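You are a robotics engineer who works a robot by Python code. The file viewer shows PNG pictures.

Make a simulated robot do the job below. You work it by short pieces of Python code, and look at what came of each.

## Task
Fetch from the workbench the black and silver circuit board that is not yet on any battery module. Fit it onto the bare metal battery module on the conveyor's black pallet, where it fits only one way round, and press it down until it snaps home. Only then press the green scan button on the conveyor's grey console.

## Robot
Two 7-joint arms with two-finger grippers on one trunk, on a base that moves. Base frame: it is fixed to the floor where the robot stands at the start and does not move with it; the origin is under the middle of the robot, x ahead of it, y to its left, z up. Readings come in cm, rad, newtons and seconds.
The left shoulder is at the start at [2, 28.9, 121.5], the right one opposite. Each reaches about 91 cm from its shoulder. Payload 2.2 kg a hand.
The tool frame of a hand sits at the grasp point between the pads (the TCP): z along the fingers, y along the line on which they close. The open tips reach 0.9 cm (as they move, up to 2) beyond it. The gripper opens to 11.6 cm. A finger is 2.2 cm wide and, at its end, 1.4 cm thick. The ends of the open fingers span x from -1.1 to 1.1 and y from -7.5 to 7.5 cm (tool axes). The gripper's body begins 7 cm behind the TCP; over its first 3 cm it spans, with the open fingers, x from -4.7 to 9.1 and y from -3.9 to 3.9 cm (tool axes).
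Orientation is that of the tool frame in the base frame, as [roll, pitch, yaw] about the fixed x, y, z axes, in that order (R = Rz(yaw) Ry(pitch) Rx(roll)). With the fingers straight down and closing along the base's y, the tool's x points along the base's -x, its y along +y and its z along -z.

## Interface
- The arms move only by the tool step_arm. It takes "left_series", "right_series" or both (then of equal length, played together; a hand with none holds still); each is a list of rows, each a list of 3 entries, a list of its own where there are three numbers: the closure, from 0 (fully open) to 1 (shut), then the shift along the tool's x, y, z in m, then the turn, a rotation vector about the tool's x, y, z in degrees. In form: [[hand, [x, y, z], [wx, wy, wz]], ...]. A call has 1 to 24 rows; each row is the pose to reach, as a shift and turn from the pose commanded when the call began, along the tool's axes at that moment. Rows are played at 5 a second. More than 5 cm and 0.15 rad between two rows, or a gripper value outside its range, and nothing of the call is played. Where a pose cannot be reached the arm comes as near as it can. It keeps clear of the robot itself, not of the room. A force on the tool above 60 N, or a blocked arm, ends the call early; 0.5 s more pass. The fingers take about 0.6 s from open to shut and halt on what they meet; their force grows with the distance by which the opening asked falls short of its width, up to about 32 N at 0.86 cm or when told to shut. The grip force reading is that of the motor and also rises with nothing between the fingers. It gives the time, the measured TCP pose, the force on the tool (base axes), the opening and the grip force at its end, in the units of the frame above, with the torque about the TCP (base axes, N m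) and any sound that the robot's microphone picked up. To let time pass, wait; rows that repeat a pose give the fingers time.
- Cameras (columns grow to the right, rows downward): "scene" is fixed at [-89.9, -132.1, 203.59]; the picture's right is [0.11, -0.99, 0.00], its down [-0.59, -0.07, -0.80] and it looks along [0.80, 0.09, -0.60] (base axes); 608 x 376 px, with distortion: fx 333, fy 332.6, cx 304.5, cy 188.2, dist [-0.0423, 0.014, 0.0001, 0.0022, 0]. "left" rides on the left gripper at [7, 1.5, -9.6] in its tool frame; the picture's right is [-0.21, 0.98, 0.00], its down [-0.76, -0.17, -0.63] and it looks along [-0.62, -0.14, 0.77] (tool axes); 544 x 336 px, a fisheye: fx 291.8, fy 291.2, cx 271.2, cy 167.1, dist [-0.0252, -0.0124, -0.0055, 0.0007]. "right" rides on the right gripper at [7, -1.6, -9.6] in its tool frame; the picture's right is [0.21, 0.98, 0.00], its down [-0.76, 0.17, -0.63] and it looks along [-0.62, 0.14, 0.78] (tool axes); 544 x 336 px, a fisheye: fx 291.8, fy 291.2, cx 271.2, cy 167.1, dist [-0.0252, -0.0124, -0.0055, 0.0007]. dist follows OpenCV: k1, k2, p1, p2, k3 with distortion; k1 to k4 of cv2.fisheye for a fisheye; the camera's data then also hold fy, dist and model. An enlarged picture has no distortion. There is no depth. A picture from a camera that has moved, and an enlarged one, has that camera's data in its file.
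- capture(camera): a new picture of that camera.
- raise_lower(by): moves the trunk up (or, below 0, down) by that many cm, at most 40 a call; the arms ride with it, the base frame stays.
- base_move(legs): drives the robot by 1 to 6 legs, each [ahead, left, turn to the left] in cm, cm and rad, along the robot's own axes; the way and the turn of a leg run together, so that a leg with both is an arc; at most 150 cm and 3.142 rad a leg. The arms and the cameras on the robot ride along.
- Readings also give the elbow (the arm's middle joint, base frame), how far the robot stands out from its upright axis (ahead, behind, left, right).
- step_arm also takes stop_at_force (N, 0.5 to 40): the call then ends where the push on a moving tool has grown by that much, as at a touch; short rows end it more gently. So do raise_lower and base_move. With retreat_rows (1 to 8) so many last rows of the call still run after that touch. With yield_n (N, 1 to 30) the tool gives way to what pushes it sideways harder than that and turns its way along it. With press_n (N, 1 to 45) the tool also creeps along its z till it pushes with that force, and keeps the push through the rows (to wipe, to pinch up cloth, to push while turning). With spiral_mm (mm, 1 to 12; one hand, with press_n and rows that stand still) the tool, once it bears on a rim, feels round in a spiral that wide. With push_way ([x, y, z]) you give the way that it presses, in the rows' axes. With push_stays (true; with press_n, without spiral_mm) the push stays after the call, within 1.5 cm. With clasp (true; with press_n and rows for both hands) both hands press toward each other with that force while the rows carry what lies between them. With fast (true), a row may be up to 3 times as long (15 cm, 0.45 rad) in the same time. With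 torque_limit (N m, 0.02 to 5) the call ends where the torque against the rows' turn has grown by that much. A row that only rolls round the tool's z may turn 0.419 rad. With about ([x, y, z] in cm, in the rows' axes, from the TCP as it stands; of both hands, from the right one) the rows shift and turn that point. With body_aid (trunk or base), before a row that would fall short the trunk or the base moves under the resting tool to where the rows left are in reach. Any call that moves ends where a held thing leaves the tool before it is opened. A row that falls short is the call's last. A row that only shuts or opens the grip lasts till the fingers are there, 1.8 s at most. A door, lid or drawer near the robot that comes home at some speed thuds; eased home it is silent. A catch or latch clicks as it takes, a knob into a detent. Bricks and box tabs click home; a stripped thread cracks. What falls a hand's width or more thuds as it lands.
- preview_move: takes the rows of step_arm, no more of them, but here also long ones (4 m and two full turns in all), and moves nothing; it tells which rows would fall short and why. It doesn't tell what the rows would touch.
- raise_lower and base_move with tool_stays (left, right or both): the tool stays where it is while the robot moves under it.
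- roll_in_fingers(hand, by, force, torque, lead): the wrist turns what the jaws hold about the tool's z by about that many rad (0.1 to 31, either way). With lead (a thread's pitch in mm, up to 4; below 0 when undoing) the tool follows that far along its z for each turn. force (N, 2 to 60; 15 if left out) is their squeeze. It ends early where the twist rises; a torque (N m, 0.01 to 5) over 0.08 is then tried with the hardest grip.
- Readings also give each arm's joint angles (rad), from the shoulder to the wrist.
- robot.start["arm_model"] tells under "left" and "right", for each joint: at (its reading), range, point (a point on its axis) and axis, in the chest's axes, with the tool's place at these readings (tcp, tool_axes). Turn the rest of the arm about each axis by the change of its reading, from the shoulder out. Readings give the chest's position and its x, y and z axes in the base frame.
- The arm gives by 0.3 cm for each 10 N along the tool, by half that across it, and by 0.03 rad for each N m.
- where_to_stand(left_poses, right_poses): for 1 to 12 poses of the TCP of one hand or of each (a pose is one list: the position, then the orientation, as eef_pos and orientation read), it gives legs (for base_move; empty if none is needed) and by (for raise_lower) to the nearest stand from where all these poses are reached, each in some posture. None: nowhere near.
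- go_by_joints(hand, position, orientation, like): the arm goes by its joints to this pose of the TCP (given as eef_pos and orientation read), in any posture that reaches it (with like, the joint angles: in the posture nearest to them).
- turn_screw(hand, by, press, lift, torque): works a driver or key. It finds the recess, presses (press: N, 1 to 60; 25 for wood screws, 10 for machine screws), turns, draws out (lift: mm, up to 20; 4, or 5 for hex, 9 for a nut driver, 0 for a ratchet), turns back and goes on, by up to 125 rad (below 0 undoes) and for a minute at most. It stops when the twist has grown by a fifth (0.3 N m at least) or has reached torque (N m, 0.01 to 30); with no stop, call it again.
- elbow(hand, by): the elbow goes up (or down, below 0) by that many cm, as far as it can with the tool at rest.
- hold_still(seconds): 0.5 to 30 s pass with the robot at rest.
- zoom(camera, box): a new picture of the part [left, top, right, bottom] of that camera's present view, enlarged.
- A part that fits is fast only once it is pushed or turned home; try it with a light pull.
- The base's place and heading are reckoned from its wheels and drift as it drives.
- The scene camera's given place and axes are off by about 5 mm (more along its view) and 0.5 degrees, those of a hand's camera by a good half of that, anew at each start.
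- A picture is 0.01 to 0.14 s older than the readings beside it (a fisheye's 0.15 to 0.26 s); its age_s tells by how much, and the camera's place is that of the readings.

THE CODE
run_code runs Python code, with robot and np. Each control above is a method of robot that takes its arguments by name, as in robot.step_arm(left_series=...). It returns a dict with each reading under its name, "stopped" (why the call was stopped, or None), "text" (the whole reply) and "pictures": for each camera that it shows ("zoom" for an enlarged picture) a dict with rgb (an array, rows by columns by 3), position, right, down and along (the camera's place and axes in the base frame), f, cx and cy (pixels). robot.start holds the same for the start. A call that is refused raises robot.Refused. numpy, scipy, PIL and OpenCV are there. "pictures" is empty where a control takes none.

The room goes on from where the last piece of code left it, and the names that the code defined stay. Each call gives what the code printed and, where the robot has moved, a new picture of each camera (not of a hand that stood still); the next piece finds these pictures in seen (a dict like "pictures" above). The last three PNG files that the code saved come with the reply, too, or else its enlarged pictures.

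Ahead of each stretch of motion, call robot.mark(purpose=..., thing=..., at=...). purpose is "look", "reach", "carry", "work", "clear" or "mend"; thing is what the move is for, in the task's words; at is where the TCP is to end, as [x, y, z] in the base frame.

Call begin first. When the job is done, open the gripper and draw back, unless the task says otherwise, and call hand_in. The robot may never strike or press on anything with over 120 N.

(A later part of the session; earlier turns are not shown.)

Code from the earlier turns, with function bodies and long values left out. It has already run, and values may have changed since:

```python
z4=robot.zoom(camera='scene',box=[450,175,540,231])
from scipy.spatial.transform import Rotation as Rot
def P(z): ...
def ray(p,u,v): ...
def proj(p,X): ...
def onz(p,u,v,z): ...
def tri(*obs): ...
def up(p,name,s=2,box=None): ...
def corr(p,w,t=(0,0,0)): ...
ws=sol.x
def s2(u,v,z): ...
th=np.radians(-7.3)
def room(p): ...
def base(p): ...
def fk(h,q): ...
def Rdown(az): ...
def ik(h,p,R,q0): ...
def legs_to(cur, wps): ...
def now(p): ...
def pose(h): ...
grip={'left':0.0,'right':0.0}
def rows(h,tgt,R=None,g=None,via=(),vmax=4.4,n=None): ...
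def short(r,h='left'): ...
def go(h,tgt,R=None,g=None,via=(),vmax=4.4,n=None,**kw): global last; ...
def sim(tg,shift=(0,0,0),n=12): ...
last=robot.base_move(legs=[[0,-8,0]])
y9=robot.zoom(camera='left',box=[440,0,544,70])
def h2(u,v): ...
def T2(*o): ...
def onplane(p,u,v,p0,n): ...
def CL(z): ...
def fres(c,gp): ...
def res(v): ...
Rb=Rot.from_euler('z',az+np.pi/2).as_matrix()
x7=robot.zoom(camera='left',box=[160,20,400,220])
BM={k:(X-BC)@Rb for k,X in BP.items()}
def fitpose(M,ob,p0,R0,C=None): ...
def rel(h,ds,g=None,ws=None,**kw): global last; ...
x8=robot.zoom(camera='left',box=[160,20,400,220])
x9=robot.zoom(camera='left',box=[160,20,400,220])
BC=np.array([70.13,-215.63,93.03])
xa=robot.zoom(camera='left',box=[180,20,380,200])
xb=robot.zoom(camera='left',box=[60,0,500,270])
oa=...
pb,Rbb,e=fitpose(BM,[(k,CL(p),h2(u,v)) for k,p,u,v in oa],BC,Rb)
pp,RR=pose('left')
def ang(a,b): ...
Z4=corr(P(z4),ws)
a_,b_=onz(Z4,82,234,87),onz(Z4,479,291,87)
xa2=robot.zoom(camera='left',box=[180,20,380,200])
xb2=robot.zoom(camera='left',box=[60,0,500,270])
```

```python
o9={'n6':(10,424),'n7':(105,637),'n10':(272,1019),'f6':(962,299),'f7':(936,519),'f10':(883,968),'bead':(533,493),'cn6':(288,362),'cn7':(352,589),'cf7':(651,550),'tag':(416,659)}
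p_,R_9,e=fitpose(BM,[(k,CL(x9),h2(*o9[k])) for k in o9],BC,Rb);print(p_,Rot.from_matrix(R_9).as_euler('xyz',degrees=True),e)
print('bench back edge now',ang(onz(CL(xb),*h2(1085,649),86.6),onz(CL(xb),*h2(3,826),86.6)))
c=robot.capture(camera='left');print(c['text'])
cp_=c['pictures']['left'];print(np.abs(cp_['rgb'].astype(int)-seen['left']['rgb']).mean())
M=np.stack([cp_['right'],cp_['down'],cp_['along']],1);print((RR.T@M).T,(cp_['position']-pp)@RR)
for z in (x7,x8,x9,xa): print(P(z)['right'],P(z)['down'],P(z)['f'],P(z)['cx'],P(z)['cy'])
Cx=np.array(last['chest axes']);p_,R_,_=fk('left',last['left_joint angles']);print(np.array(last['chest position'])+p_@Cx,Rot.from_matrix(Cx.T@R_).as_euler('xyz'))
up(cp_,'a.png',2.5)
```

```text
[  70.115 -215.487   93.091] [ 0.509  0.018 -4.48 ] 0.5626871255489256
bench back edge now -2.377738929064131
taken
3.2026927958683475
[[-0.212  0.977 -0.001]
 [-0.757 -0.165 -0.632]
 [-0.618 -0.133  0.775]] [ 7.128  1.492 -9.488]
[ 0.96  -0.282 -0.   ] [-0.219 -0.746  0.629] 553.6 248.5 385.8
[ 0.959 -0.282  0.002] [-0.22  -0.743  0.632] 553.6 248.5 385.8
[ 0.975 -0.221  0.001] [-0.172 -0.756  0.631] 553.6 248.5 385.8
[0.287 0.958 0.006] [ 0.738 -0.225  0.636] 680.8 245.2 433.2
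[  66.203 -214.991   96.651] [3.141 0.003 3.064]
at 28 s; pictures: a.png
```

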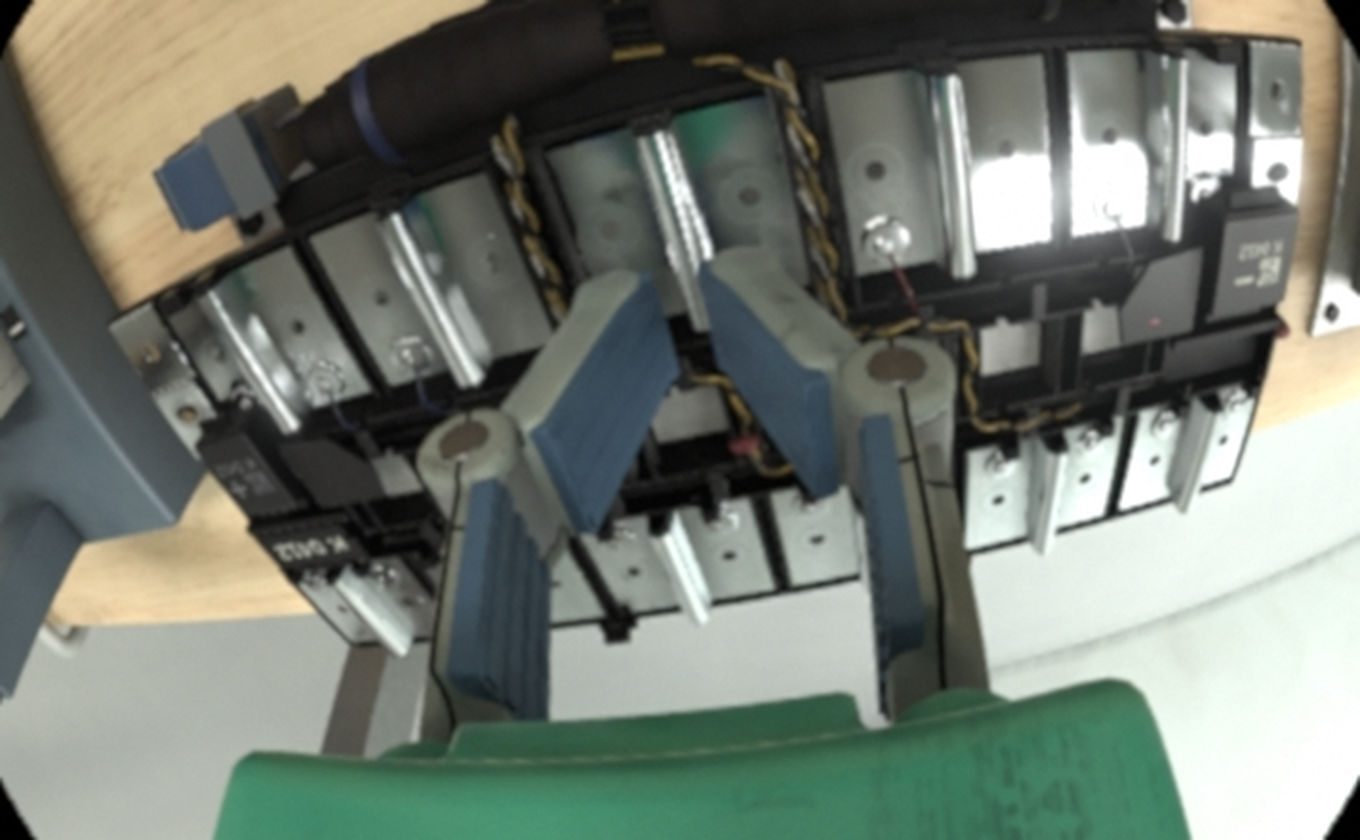

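```python
last=robot.hold_still(seconds=0.5);short(last)
F0=np.array(last['left_wrist_force']);M0=np.array(last['left_ft_torque'])
xa3=robot.zoom(camera='left',box=[180,20,380,200])
xb3=robot.zoom(camera='left',box=[60,0,500,270])
up(P(xa3),'a.png',2);up(P(xb3),'b.png',2)
```

```text
{'stopped': None, 'time_s': 28.8, 'left_eef_pos': [66.13, -215.26, 96.61], 'left_orientation': [3.138, 0.006, 3.062], 'left_wrist_force': [0.7, -0.3, -0.7], 'left_mean force': [0.22, -0.03, 0.01], 'left_ft_torque': [0.02, 0.02, -0.02], 'left_grip_width': 0.72, 'left_grip_force': 0.1, 'left_joint angles': [1.829, 1.908, 1.33, 1.389, -1.662, -1.559, 1.037], 'left_elbow': [48.4, -186.43, 118.12], 'chest position': [-16.21, -189.92, 121.35]}
at 29 s; pictures: scene, a.png, b.png
```

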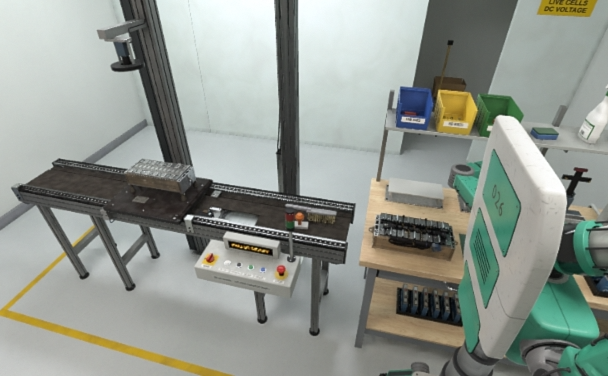

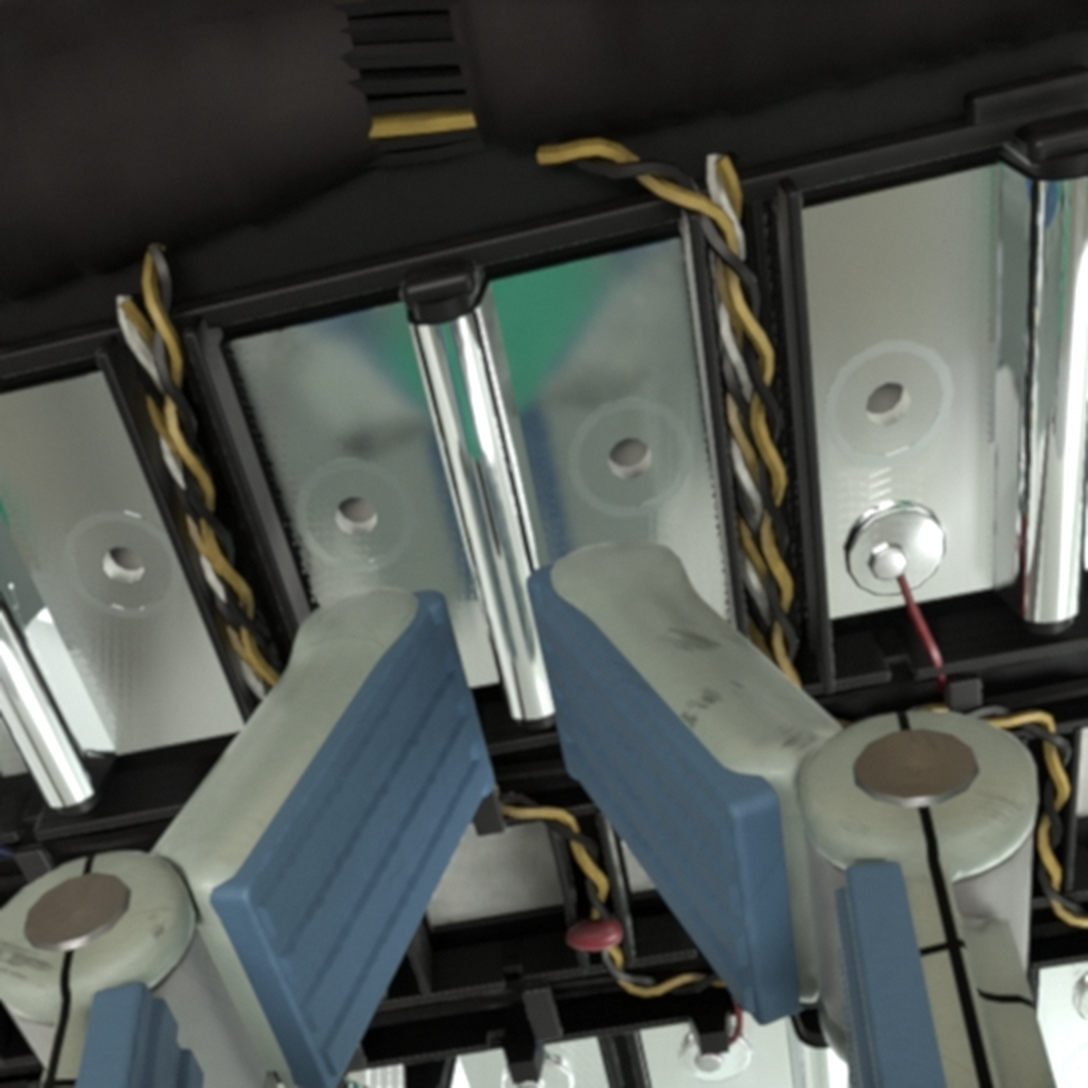

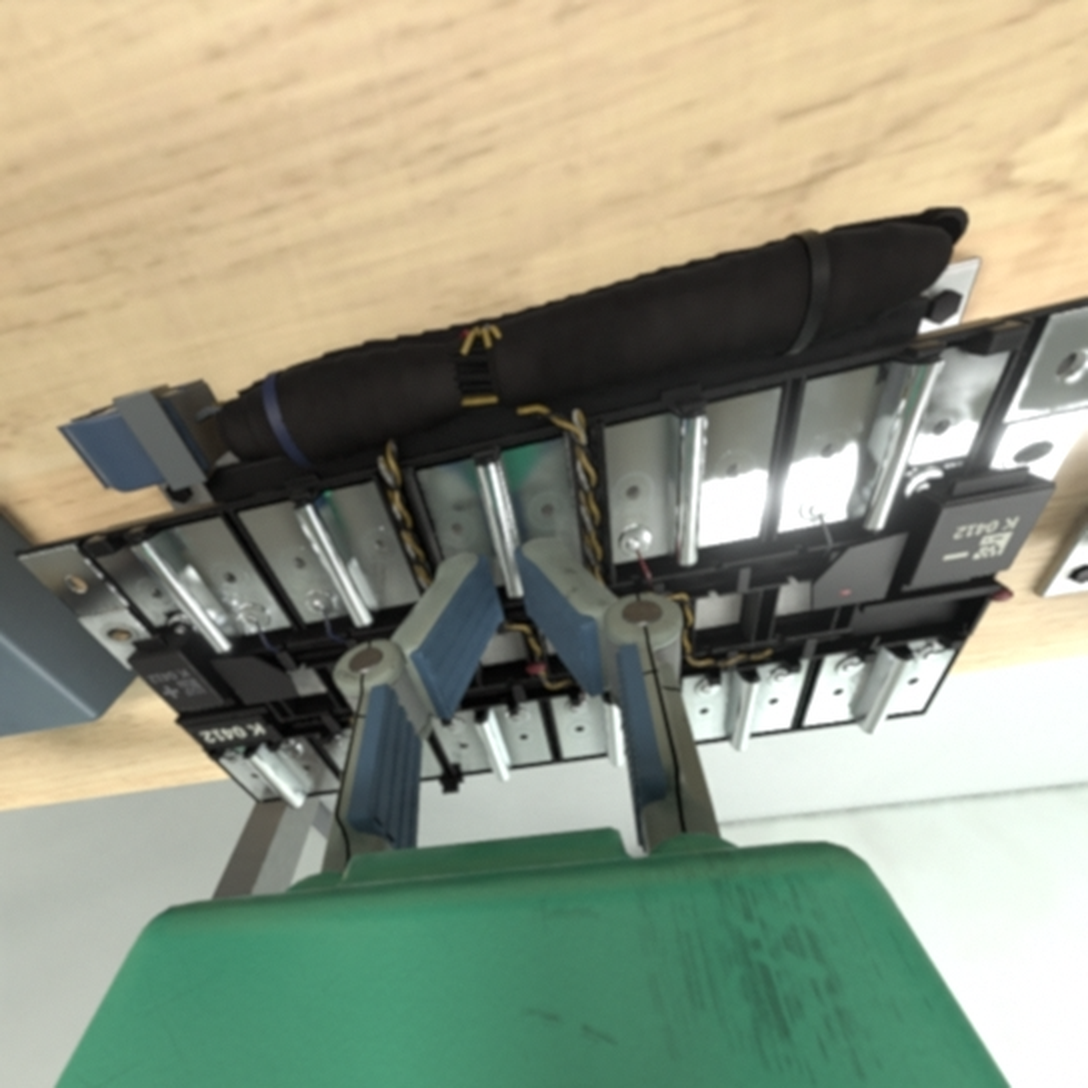

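```python
oa=[('n8',xa3,124,564),('n7',xa3,357,515),('n6',xa3,629,457),('n5',xa3,887,402),('bead',xa3,594,935),('n4',xb3,732,469),('n9',xb3,301,563),('n10',xb3,231,577),('f6',xb3,579,729),('f7',xb3,522,737),('f3',xb3,773,701),('f8',xb3,465,745),('f4',xb3,704,711),('n3',xb3,831,448)]
pb,Rbb,e=fitpose(BM,[(k,CL(p),h2(u,v)) for k,p,u,v in oa],BC,Rb)
pp,RR=pose('left');print(pb,Rot.from_matrix(Rbb).as_euler('xyz',degrees=True),e,(pp-pb)@Rbb)
for u,v in [(442,590),(496,785),(527,570),(566,772),(300,620),(680,555)]: print((onz(CL(xa3),*h2(u,v),pp[2]-1.95)-pb)@Rbb)
for u,v in [(412,325),(490,305),(513,720),(552,716)]: print('hump',(onz(CL(xa3),*h2(u,v),pb[2]+0.7)-pb)@Rbb)
for u,v in [(203,329),(688,220)]: print('div',(onz(CL(xa3),*h2(u,v),pb[2]+0.6)-pb)@Rbb)
for u,v in [(17,554),(258,803),(926,714),(1087,300)]: print('corner',(onz(CL(xb3),*h2(u,v),pb[2]+0.1)-pb)@Rbb)
```

```text
[  70.217 -215.546   92.883] [-0.019 -0.376 -4.318] 0.5852398733442001 [-4.073 -0.024  3.754]
[-5.111 -0.495  1.811]
[-2.797 -0.485  1.796]
[-5.14   0.321  1.811]
[-2.801  0.256  1.796]
[-5.097 -1.885  1.81 ]
[-4.983  1.721  1.811]
hump [-7.19  -0.29   0.747]
hump [-7.208  0.431  0.747]
hump [-2.85  -0.276  0.719]
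hump [-2.808  0.151  0.718]
div [-7.537 -2.159  0.649]
div [-7.501  2.247  0.65 ]
corner [ -7.558 -15.55    0.144]
corner [  7.477 -16.18    0.046]
corner [ 7.504 16.174  0.056]
corner [-7.594 14.446  0.155]
at 29 s; pictures: none, as the robot has not moved
```

```python
d=Rb@np.array([0.15,0.08,0])
robot.mark(purpose='reach',thing='circuit board, by its middle ridge',at=(pp+d+[0,0,-1.7]).tolist())
rel('left',[d+[0,0,z] for z in(-0.25,-0.5,-0.75,-1.0,-1.25,-1.5,-1.7,-1.9)],g=0.883,stop_at_force=3)
xc=robot.zoom(camera='left',box=[180,20,380,200])
up(P(xc),'a.png',2)
```

```text
time_s: 31.0
left_eef_pos: [66.21, -215.3, 95.07]
left_orientation: [3.136, 0.004, 3.062]
left_wrist_force: [0.0, -0.4, 0.9]
left_ft_torque: [0.01, 0.01, -0.01]
left_grip_width: 1.23
left_grip_force: 0.1
left_joint angles: [1.824, 1.901, 1.286, 1.372, -1.648, -1.511, 1.031]
left_elbow: [47.92, -186.57, 118.27]
left joints allow a turn about the tool's z of: [4.014, -1.92]
robot x, y, heading: [-16.69, -189.78, -1.621]
stops so far: 1
stopped in row 8 (left hand): the force on the tool changed by as much as was asked; the commanded pose now lies on the row's line, as far along as the tool got
at 31 s; pictures: scene, left, a.png
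```

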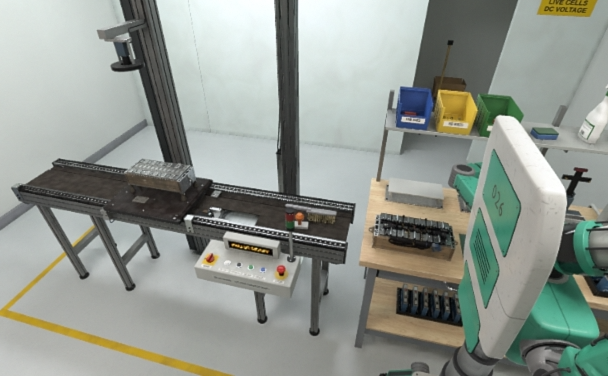

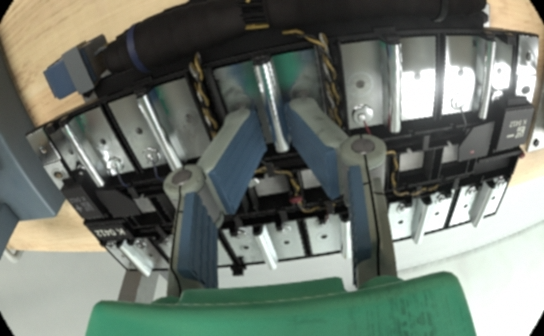

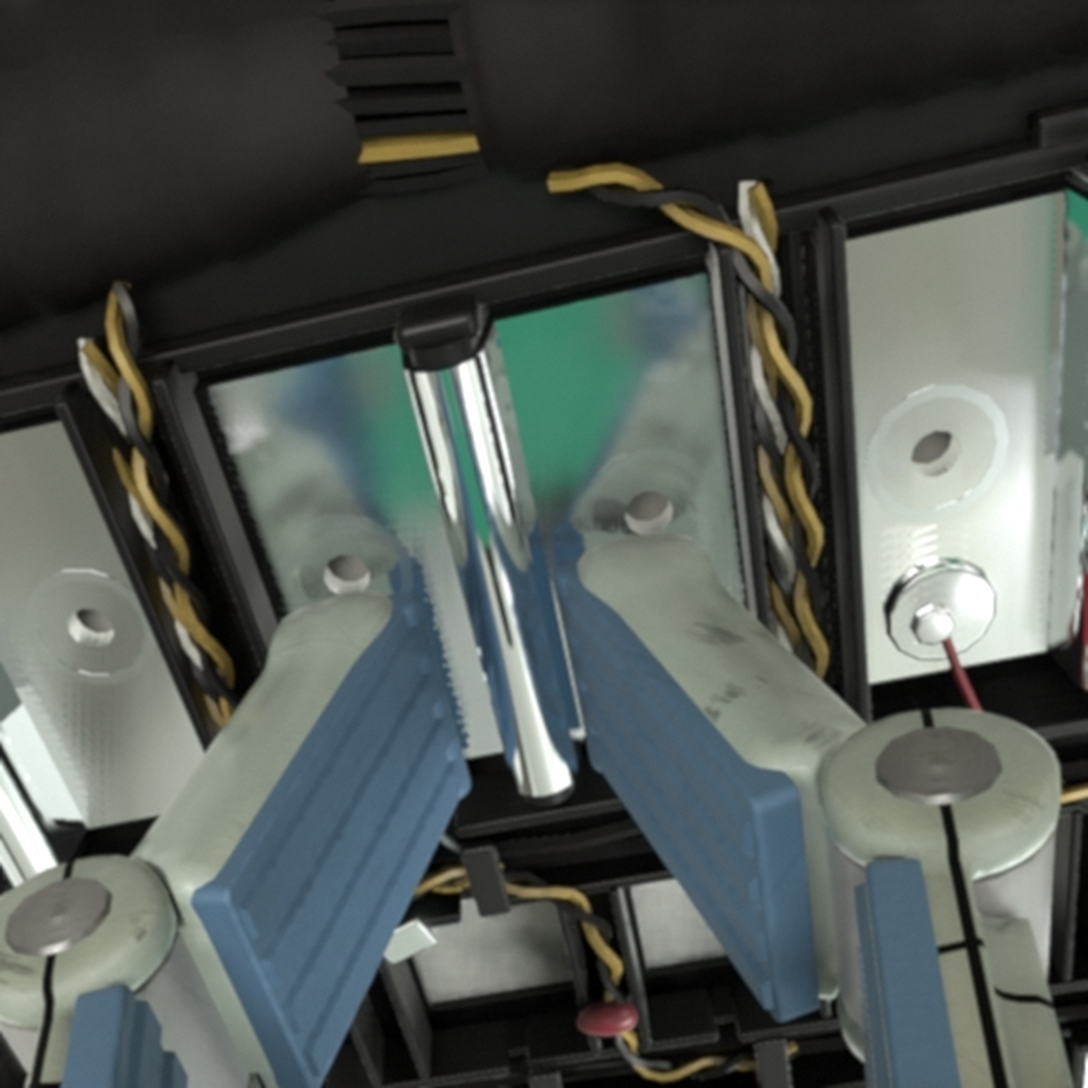

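```python
rel('left',[[0,0,0]],g=1.0)
pp,RR=pose('left')
robot.mark(purpose='carry',thing='circuit board',at=(pp+[0,0,3.5]).tolist())
rel('left',[[0,0,z] for z in(0.2,0.7,1.5,2.4,3.1,3.45,3.5)])
xd=robot.zoom(camera='left',box=[180,20,380,200])
xe=robot.zoom(camera='left',box=[60,0,500,270])
up(P(xd),'a.png',2);up(P(xe),'b.png',2)
```

```text
time_s: 31.7
left_eef_pos: [66.2, -215.28, 94.96]
left_orientation: [3.137, 0.001, 3.064]
left_wrist_force: [-0.1, -0.8, 0.9]
left_mean force: [-0.03, -0.29, 0.66]
left_ft_torque: [0.03, 0.11, -0.03]
left_grip_width: 0.75
left_grip_force: 31.9
left_joint angles: [1.824, 1.902, 1.288, 1.374, -1.648, -1.513, 1.031]
left_elbow: [47.92, -186.57, 118.27]
left joints allow a turn about the tool's z of: [4.014, -1.92]
robot x, y, heading: [-16.69, -189.78, -1.621]
stops so far: 1
time_s: 33.4
left_eef_pos: [66.26, -215.29, 98.61]
left_orientation: [3.137, 0.001, 3.062]
left_wrist_force: [0.2, 0.1, -4.8]
left_ft_torque: [0.01, -0.02, 0.0]
left_grip_width: 0.75
left_grip_force: 32.1
left_joint angles: [1.824, 1.906, 1.389, 1.386, -1.669, -1.614, 1.031]
left_elbow: [47.93, -186.47, 118.41]
left joints allow a turn about the tool's z of: [4.014, -1.92]
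robot x, y, heading: [-16.7, -189.78, -1.621]
stops so far: 1
at 33 s; pictures: scene, left, a.png, b.png
```

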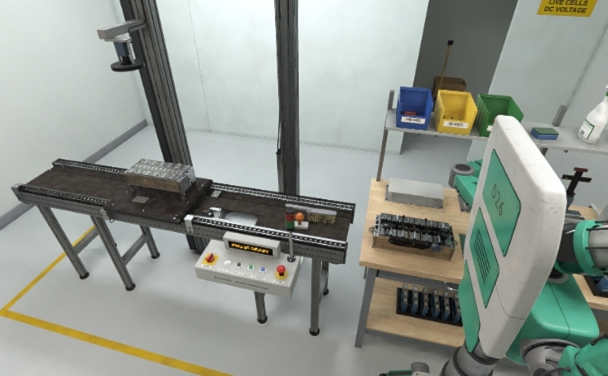

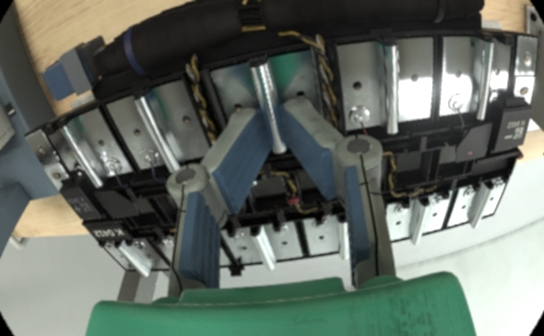

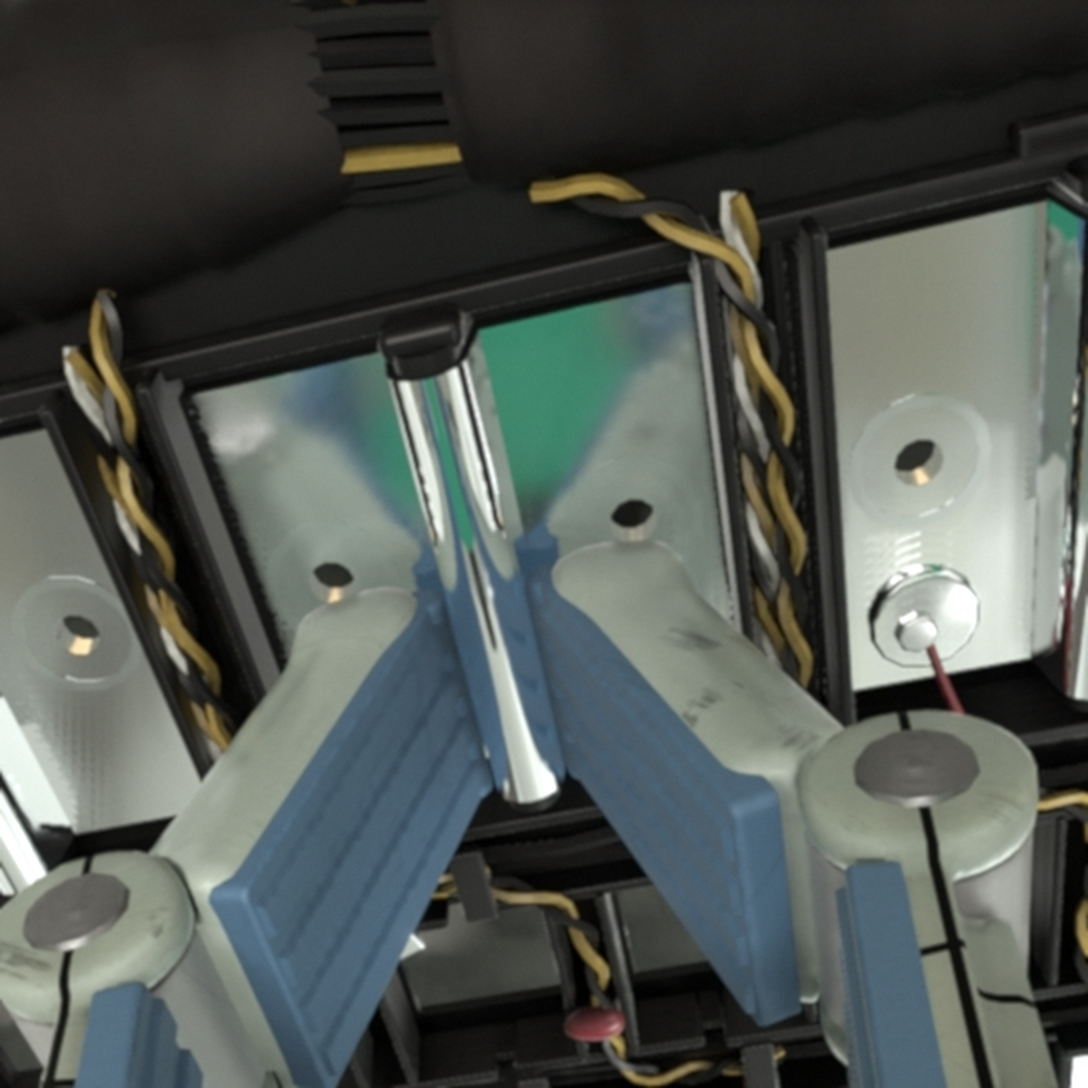

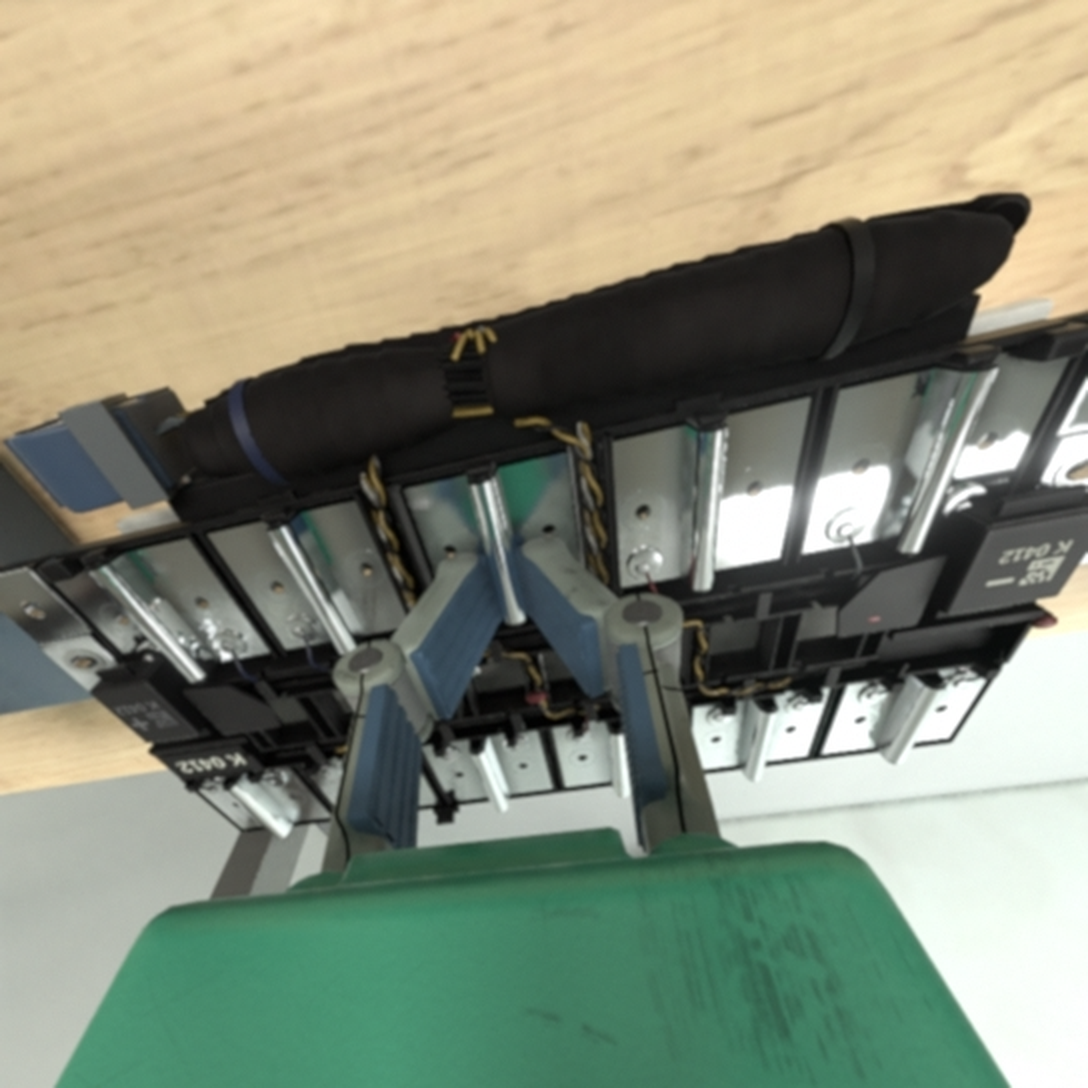

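```python
oh=[('n8',xd,78,635),('n7',xd,334,582),('n6',xd,633,520),('n5',xd,919,462),('bead',xd,594,1023),('n4',xe,755,488),('n9',xe,278,587),('n10',xe,202,603),('f6',xe,582,758),('f7',xe,523,765),('f3',xe,790,729),('f8',xe,461,773),('f4',xe,717,739),('n3',xe,861,466)]
pb,Rbb,e=fitpose(BM,[(k,CL(p),h2(u,v)) for k,p,u,v in oh],BC+[0,0,3.5],Rb)
pp,RR=pose('left');print(pb,Rot.from_matrix(Rbb).as_euler('xyz',degrees=True),e,(pp-pb)@Rbb)
tB=(pb-pp)@RR;RB=RR.T@Rbb
def rows(h,tgt,R=None,g=None,via=(),vmax=4.6,n=None,ramp=2.5,wfrom=0.0):
    p0,R0=pose(h);R=R0 if R is None else R;g0=grip[h];g=g0 if g is None else g
    C=np.array([p0,*via,tgt],float)
    def bez(s):
        c=C.copy()
        while len(c)>1:c=c[:-1]*(1-s)+c[1:]*s
        return c[0]
    ss=np.linspace(0,1,200);pts=np.array([bez(s) for s in ss]);al=np.r_[0,np.cumsum(np.linalg.norm(np.diff(pts,axis=0),axis=1))]
    w=Rot.from_matrix(R0.T@R).as_rotvec()
    def prof(n):
        i=np.arange(n)+.5;v=np.minimum(1,np.minimum((i+.3)/ramp,((n-i)/ramp)**1.5));return v/v.sum()
    if n is None:
        n=3
        while prof(n).max()*al[-1]>vmax or prof(n).max()*np.linalg.norm(w)/(1-wfrom)>0.14:n+=1
    out=[]
    for i,e in enumerate(np.cumsum(prof(n))):
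        p=bez(np.interp(e*al[-1],al,ss)) if al[-1]>1e-6 else p0
        out.append([float(g0+(g-g0)*min(1,e)),(R0.T@(p-p0)/100).tolist(),np.degrees(w*max(0,(e-wfrom)/(1-wfrom))).tolist()])
    return out
hd=last['robot x, y, heading'][2]
TC=[-6,-231,122]
rs=rows('left',TC,Rdown(hd),via=[(35,-213,97.5),(28,-241,120)],wfrom=0.18);print(len(rs))
print(robot.preview_move(left_series=rs)['text'])
q=np.array(last['left_joint angles']);Cx=np.array(last['chest axes']);cp=np.array(last['chest position'])
for r_ in rs:
    p=pp+RR@np.array(r_[1])*100
    q,e=ik('left',Cx@(p-cp),Cx@RR@Rot.from_rotvec(r_[2],degrees=True).as_matrix(),q)
    print(p,q,cp+fk('left',q)[2][3]@Cx)
```

```text
[  70.381 -215.6     96.527] [-0.078 -0.071 -4.471] 0.4279847511360139 [-4.13  -0.015  2.088]
20
every row is in reach
[  64.798 -215.204   98.575] [ 1.822  1.926  1.392  1.463 -1.673 -1.621  1.086] [  48.677 -185.666  118.079]
[  61.504 -215.171   98.625] [ 1.82   1.968  1.396  1.601 -1.674 -1.633  1.182] [  48.316 -184.237  117.753]
[  56.961 -215.516   99.015] [ 1.82   1.999  1.401  1.766 -1.669 -1.652  1.315] [  47.998 -183.151  117.504]
[  52.528 -216.326   99.793] [ 1.823  2.001  1.409  1.902 -1.655 -1.675  1.449] [  47.987 -183.122  117.48 ]
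[  48.275 -217.561  100.939] [ 1.829  1.971  1.421  2.009 -1.631 -1.7    1.492] [  48.288 -184.144  117.708]
[  44.238 -219.141  102.401] [ 1.84   1.913  1.437  2.088 -1.596 -1.726  1.523] [  48.787 -186.165  118.179]
[  40.404 -220.962  104.109] [ 1.855  1.831  1.455  2.139 -1.552 -1.751  1.55 ] [  49.285 -189.041  118.921]
[  36.725 -222.924  105.996] [ 1.874  1.731  1.473  2.164 -1.502 -1.772  1.572] [  49.563 -192.551  119.954]
[  33.135 -224.934  107.999] [ 1.893  1.618  1.493  2.167 -1.449 -1.788  1.585] [  49.442 -196.44   121.265]
[  29.558 -226.906  110.065] [ 1.911  1.5    1.512  2.152 -1.397 -1.799  1.587] [  48.816 -200.464  122.801]
[  25.922 -228.755  112.139] [ 1.929  1.378  1.531  2.124 -1.348 -1.806  1.579] [  47.654 -204.427  124.485]
[  22.158 -230.392  114.163] [ 1.944  1.255  1.551  2.086 -1.303 -1.81   1.563] [  45.972 -208.192  126.235]
[  18.219 -231.722  116.073] [ 1.956  1.134  1.57   2.043 -1.263 -1.811  1.541] [  43.819 -211.67   127.971]
[  14.085 -232.654  117.795] [ 1.967  1.014  1.59   1.999 -1.228 -1.81   1.517] [  41.256 -214.807  129.629]
[   9.778 -233.118  119.263] [ 1.975  0.897  1.61   1.958 -1.197 -1.805  1.492] [  38.353 -217.571  131.153]
[   5.356 -233.089  120.427] [ 1.98   0.782  1.63   1.92  -1.172 -1.797  1.467] [  35.178 -219.952  132.503]
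[   0.889 -232.586  121.274] [ 1.984  0.669  1.649  1.886 -1.152 -1.785  1.443] [  31.785 -221.952  133.656]
[  -3.559 -231.665  121.818] [ 1.986  0.559  1.667  1.854 -1.137 -1.771  1.417] [  28.212 -223.583  134.604]
[  -5.607 -231.114  121.976] [ 1.986  0.507  1.675  1.839 -1.132 -1.764  1.405] [  26.497 -224.216  134.975]
[  -6. -231.  122.] [ 1.986  0.498  1.676  1.836 -1.131 -1.763  1.402] [  26.163 -224.329  135.042]
at 33 s; pictures: scene
```

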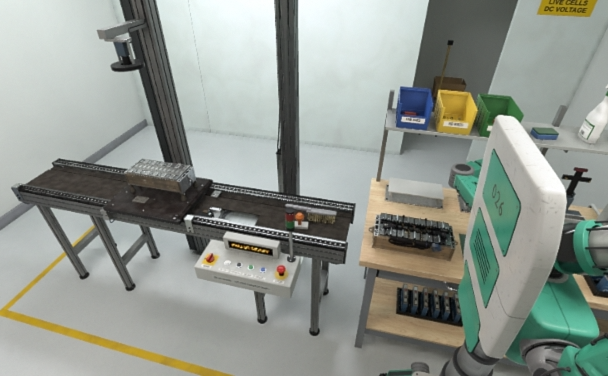

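```python
robot.mark(purpose='carry',thing='circuit board',at=TC)
last=robot.step_arm(left_series=rs);print(last['text'])
```

```text
time_s: 37.9
left_eef_pos: [-6.43, -231.08, 121.87]
left_orientation: [3.138, 0.003, 1.522]
left_wrist_force: [-0.8, -0.7, -4.9]
left_ft_torque: [0.02, -0.03, -0.01]
left_grip_width: 0.75
left_grip_force: 31.6
left_joint angles: [2.051, 0.518, 1.609, 1.857, -1.094, -1.712, 1.384]
left_elbow: [26.35, -223.16, 136.6]
right_eef_pos: [-71.55, -222.9, 127.08]
right_orientation: [3.139, -0.001, 1.518]
right_wrist_force: [0.6, -1.0, 0.7]
right_ft_torque: [0.01, 0.02, 0.01]
right_grip_width: 11.43
right_grip_force: 0.1
right_joint angles: [2.929, -0.014, -0.742, 1.768, 0.166, -1.229, -0.785]
right_elbow: [-47.35, -200.19, 156.62]
left joints allow a turn about the tool's z of: [4.363, -2.618]
trunk travel left (down, up): [-35.8, 13.2]
robot x, y, heading: [-16.69, -189.78, -1.621]
stands out: [45.6, 29.7, 50.3, 60.8]
chest position: [-16.59, -190.03, 121.22]
chest axes: [[-0.0529, -0.9986, -0.0038], [0.9986, -0.0529, 0.0009], [-0.0011, -0.0037, 1.0]]
stops so far: 1
at 38 s; pictures: scene, left
```

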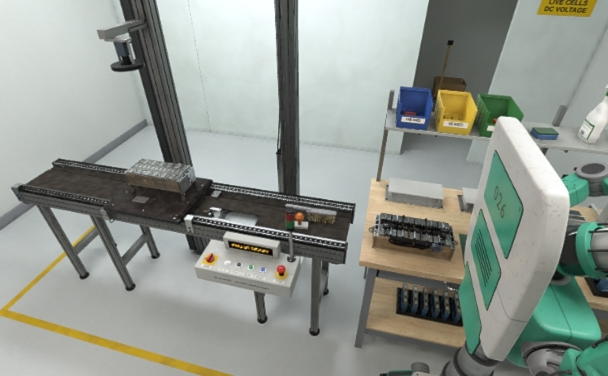

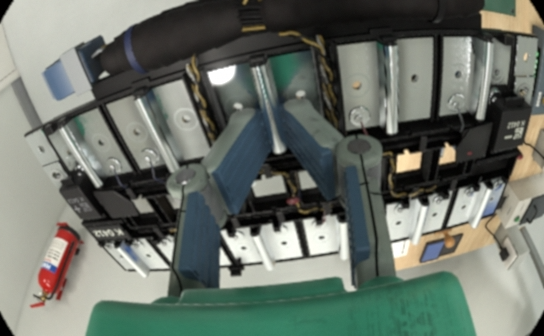

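```python
dth=np.radians(-3.1)
xy=np.array([61.95,-220.06,0])+Rot.from_euler('z',dth).apply([last['robot x, y, heading'][0]-70.15,last['robot x, y, heading'][1]+215.6,0])
cur=[xy[0],xy[1],last['robot x, y, heading'][2]+dth];print(room(xy),np.degrees(cur[2]-th))
L=legs_to(cur,[(-15,-118,-89),(-14,-58,-45),(4,-26,0)]);print(L)
robot.mark(purpose='carry',thing='circuit board',at=base([45,-14,122]).tolist())
last=robot.base_move(legs=L);print(last['text'])
```

```text
[   0.912 -191.014    0.   ] -88.67645859070645
[[-73.32169109084683, -14.428264317657035, -0.005646862858715185], [-56.210648215721825, 24.973525921077545, 0.767944870877505], [4.49869946707418, 37.40648583756967, 0.7853981633974483]]
time_s: 47.7
left_eef_pos: [43.97, -16.64, 121.76]
left_orientation: [3.14, 0.0, 3.051]
left_wrist_force: [-0.5, 1.2, -5.0]
left_ft_torque: [0.0, -0.01, -0.01]
left_grip_width: 0.75
left_grip_force: 31.5
left_joint angles: [2.051, 0.518, 1.609, 1.857, -1.094, -1.712, 1.386]
left_elbow: [37.67, 15.97, 136.82]
right_eef_pos: [32.51, -81.3, 127.09]
right_orientation: [-3.141, -0.003, 3.04]
right_wrist_force: [-0.5, 0.9, -0.1]
right_ft_torque: [-0.01, -0.02, 0.04]
right_grip_width: 11.43
right_grip_force: 0.1
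right_joint angles: [2.929, -0.016, -0.742, 1.77, 0.166, -1.229, -0.785]
right_elbow: [10.81, -56.38, 156.61]
trunk travel left (down, up): [-35.7, 13.3]
robot x, y, heading: [2.14, -24.85, -0.101]
stands out: [45.6, 30.6, 50.5, 60.7]
chest position: [2.44, -24.86, 121.22]
chest axes: [[0.995, -0.0994, -0.0038], [0.0994, 0.995, 0.0001], [0.0038, -0.0005, 1.0]]
stops so far: 1
at 48 s; pictures: scene, right, left
```

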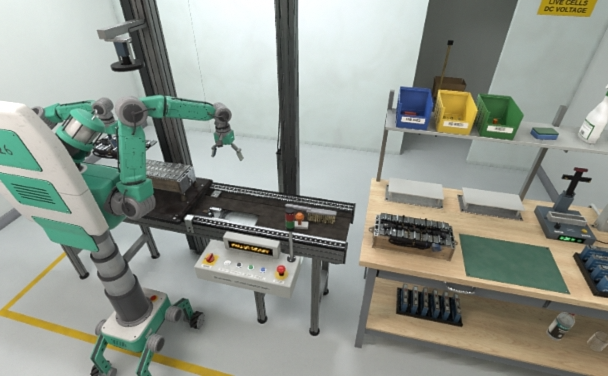

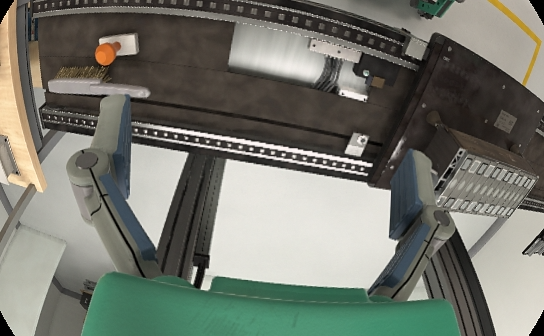

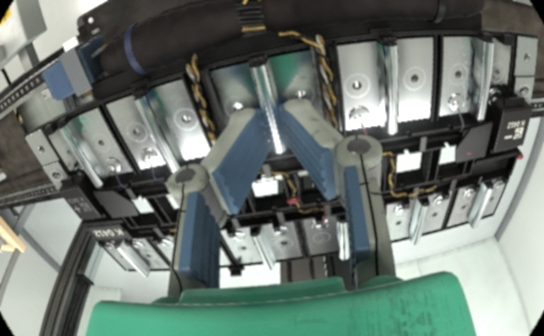

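```python
r1=robot.zoom(camera='right',box=[428,125,544,235])
l1=robot.zoom(camera='left',box=[60,0,500,150])
r2=robot.zoom(camera='right',box=[400,20,544,170])
up(P(r1),'a.png',2);up(P(l1),'b.png',2);up(P(r2),'c.png',2)
```

```text
at 48 s; pictures: a.png, b.png, c.png
```

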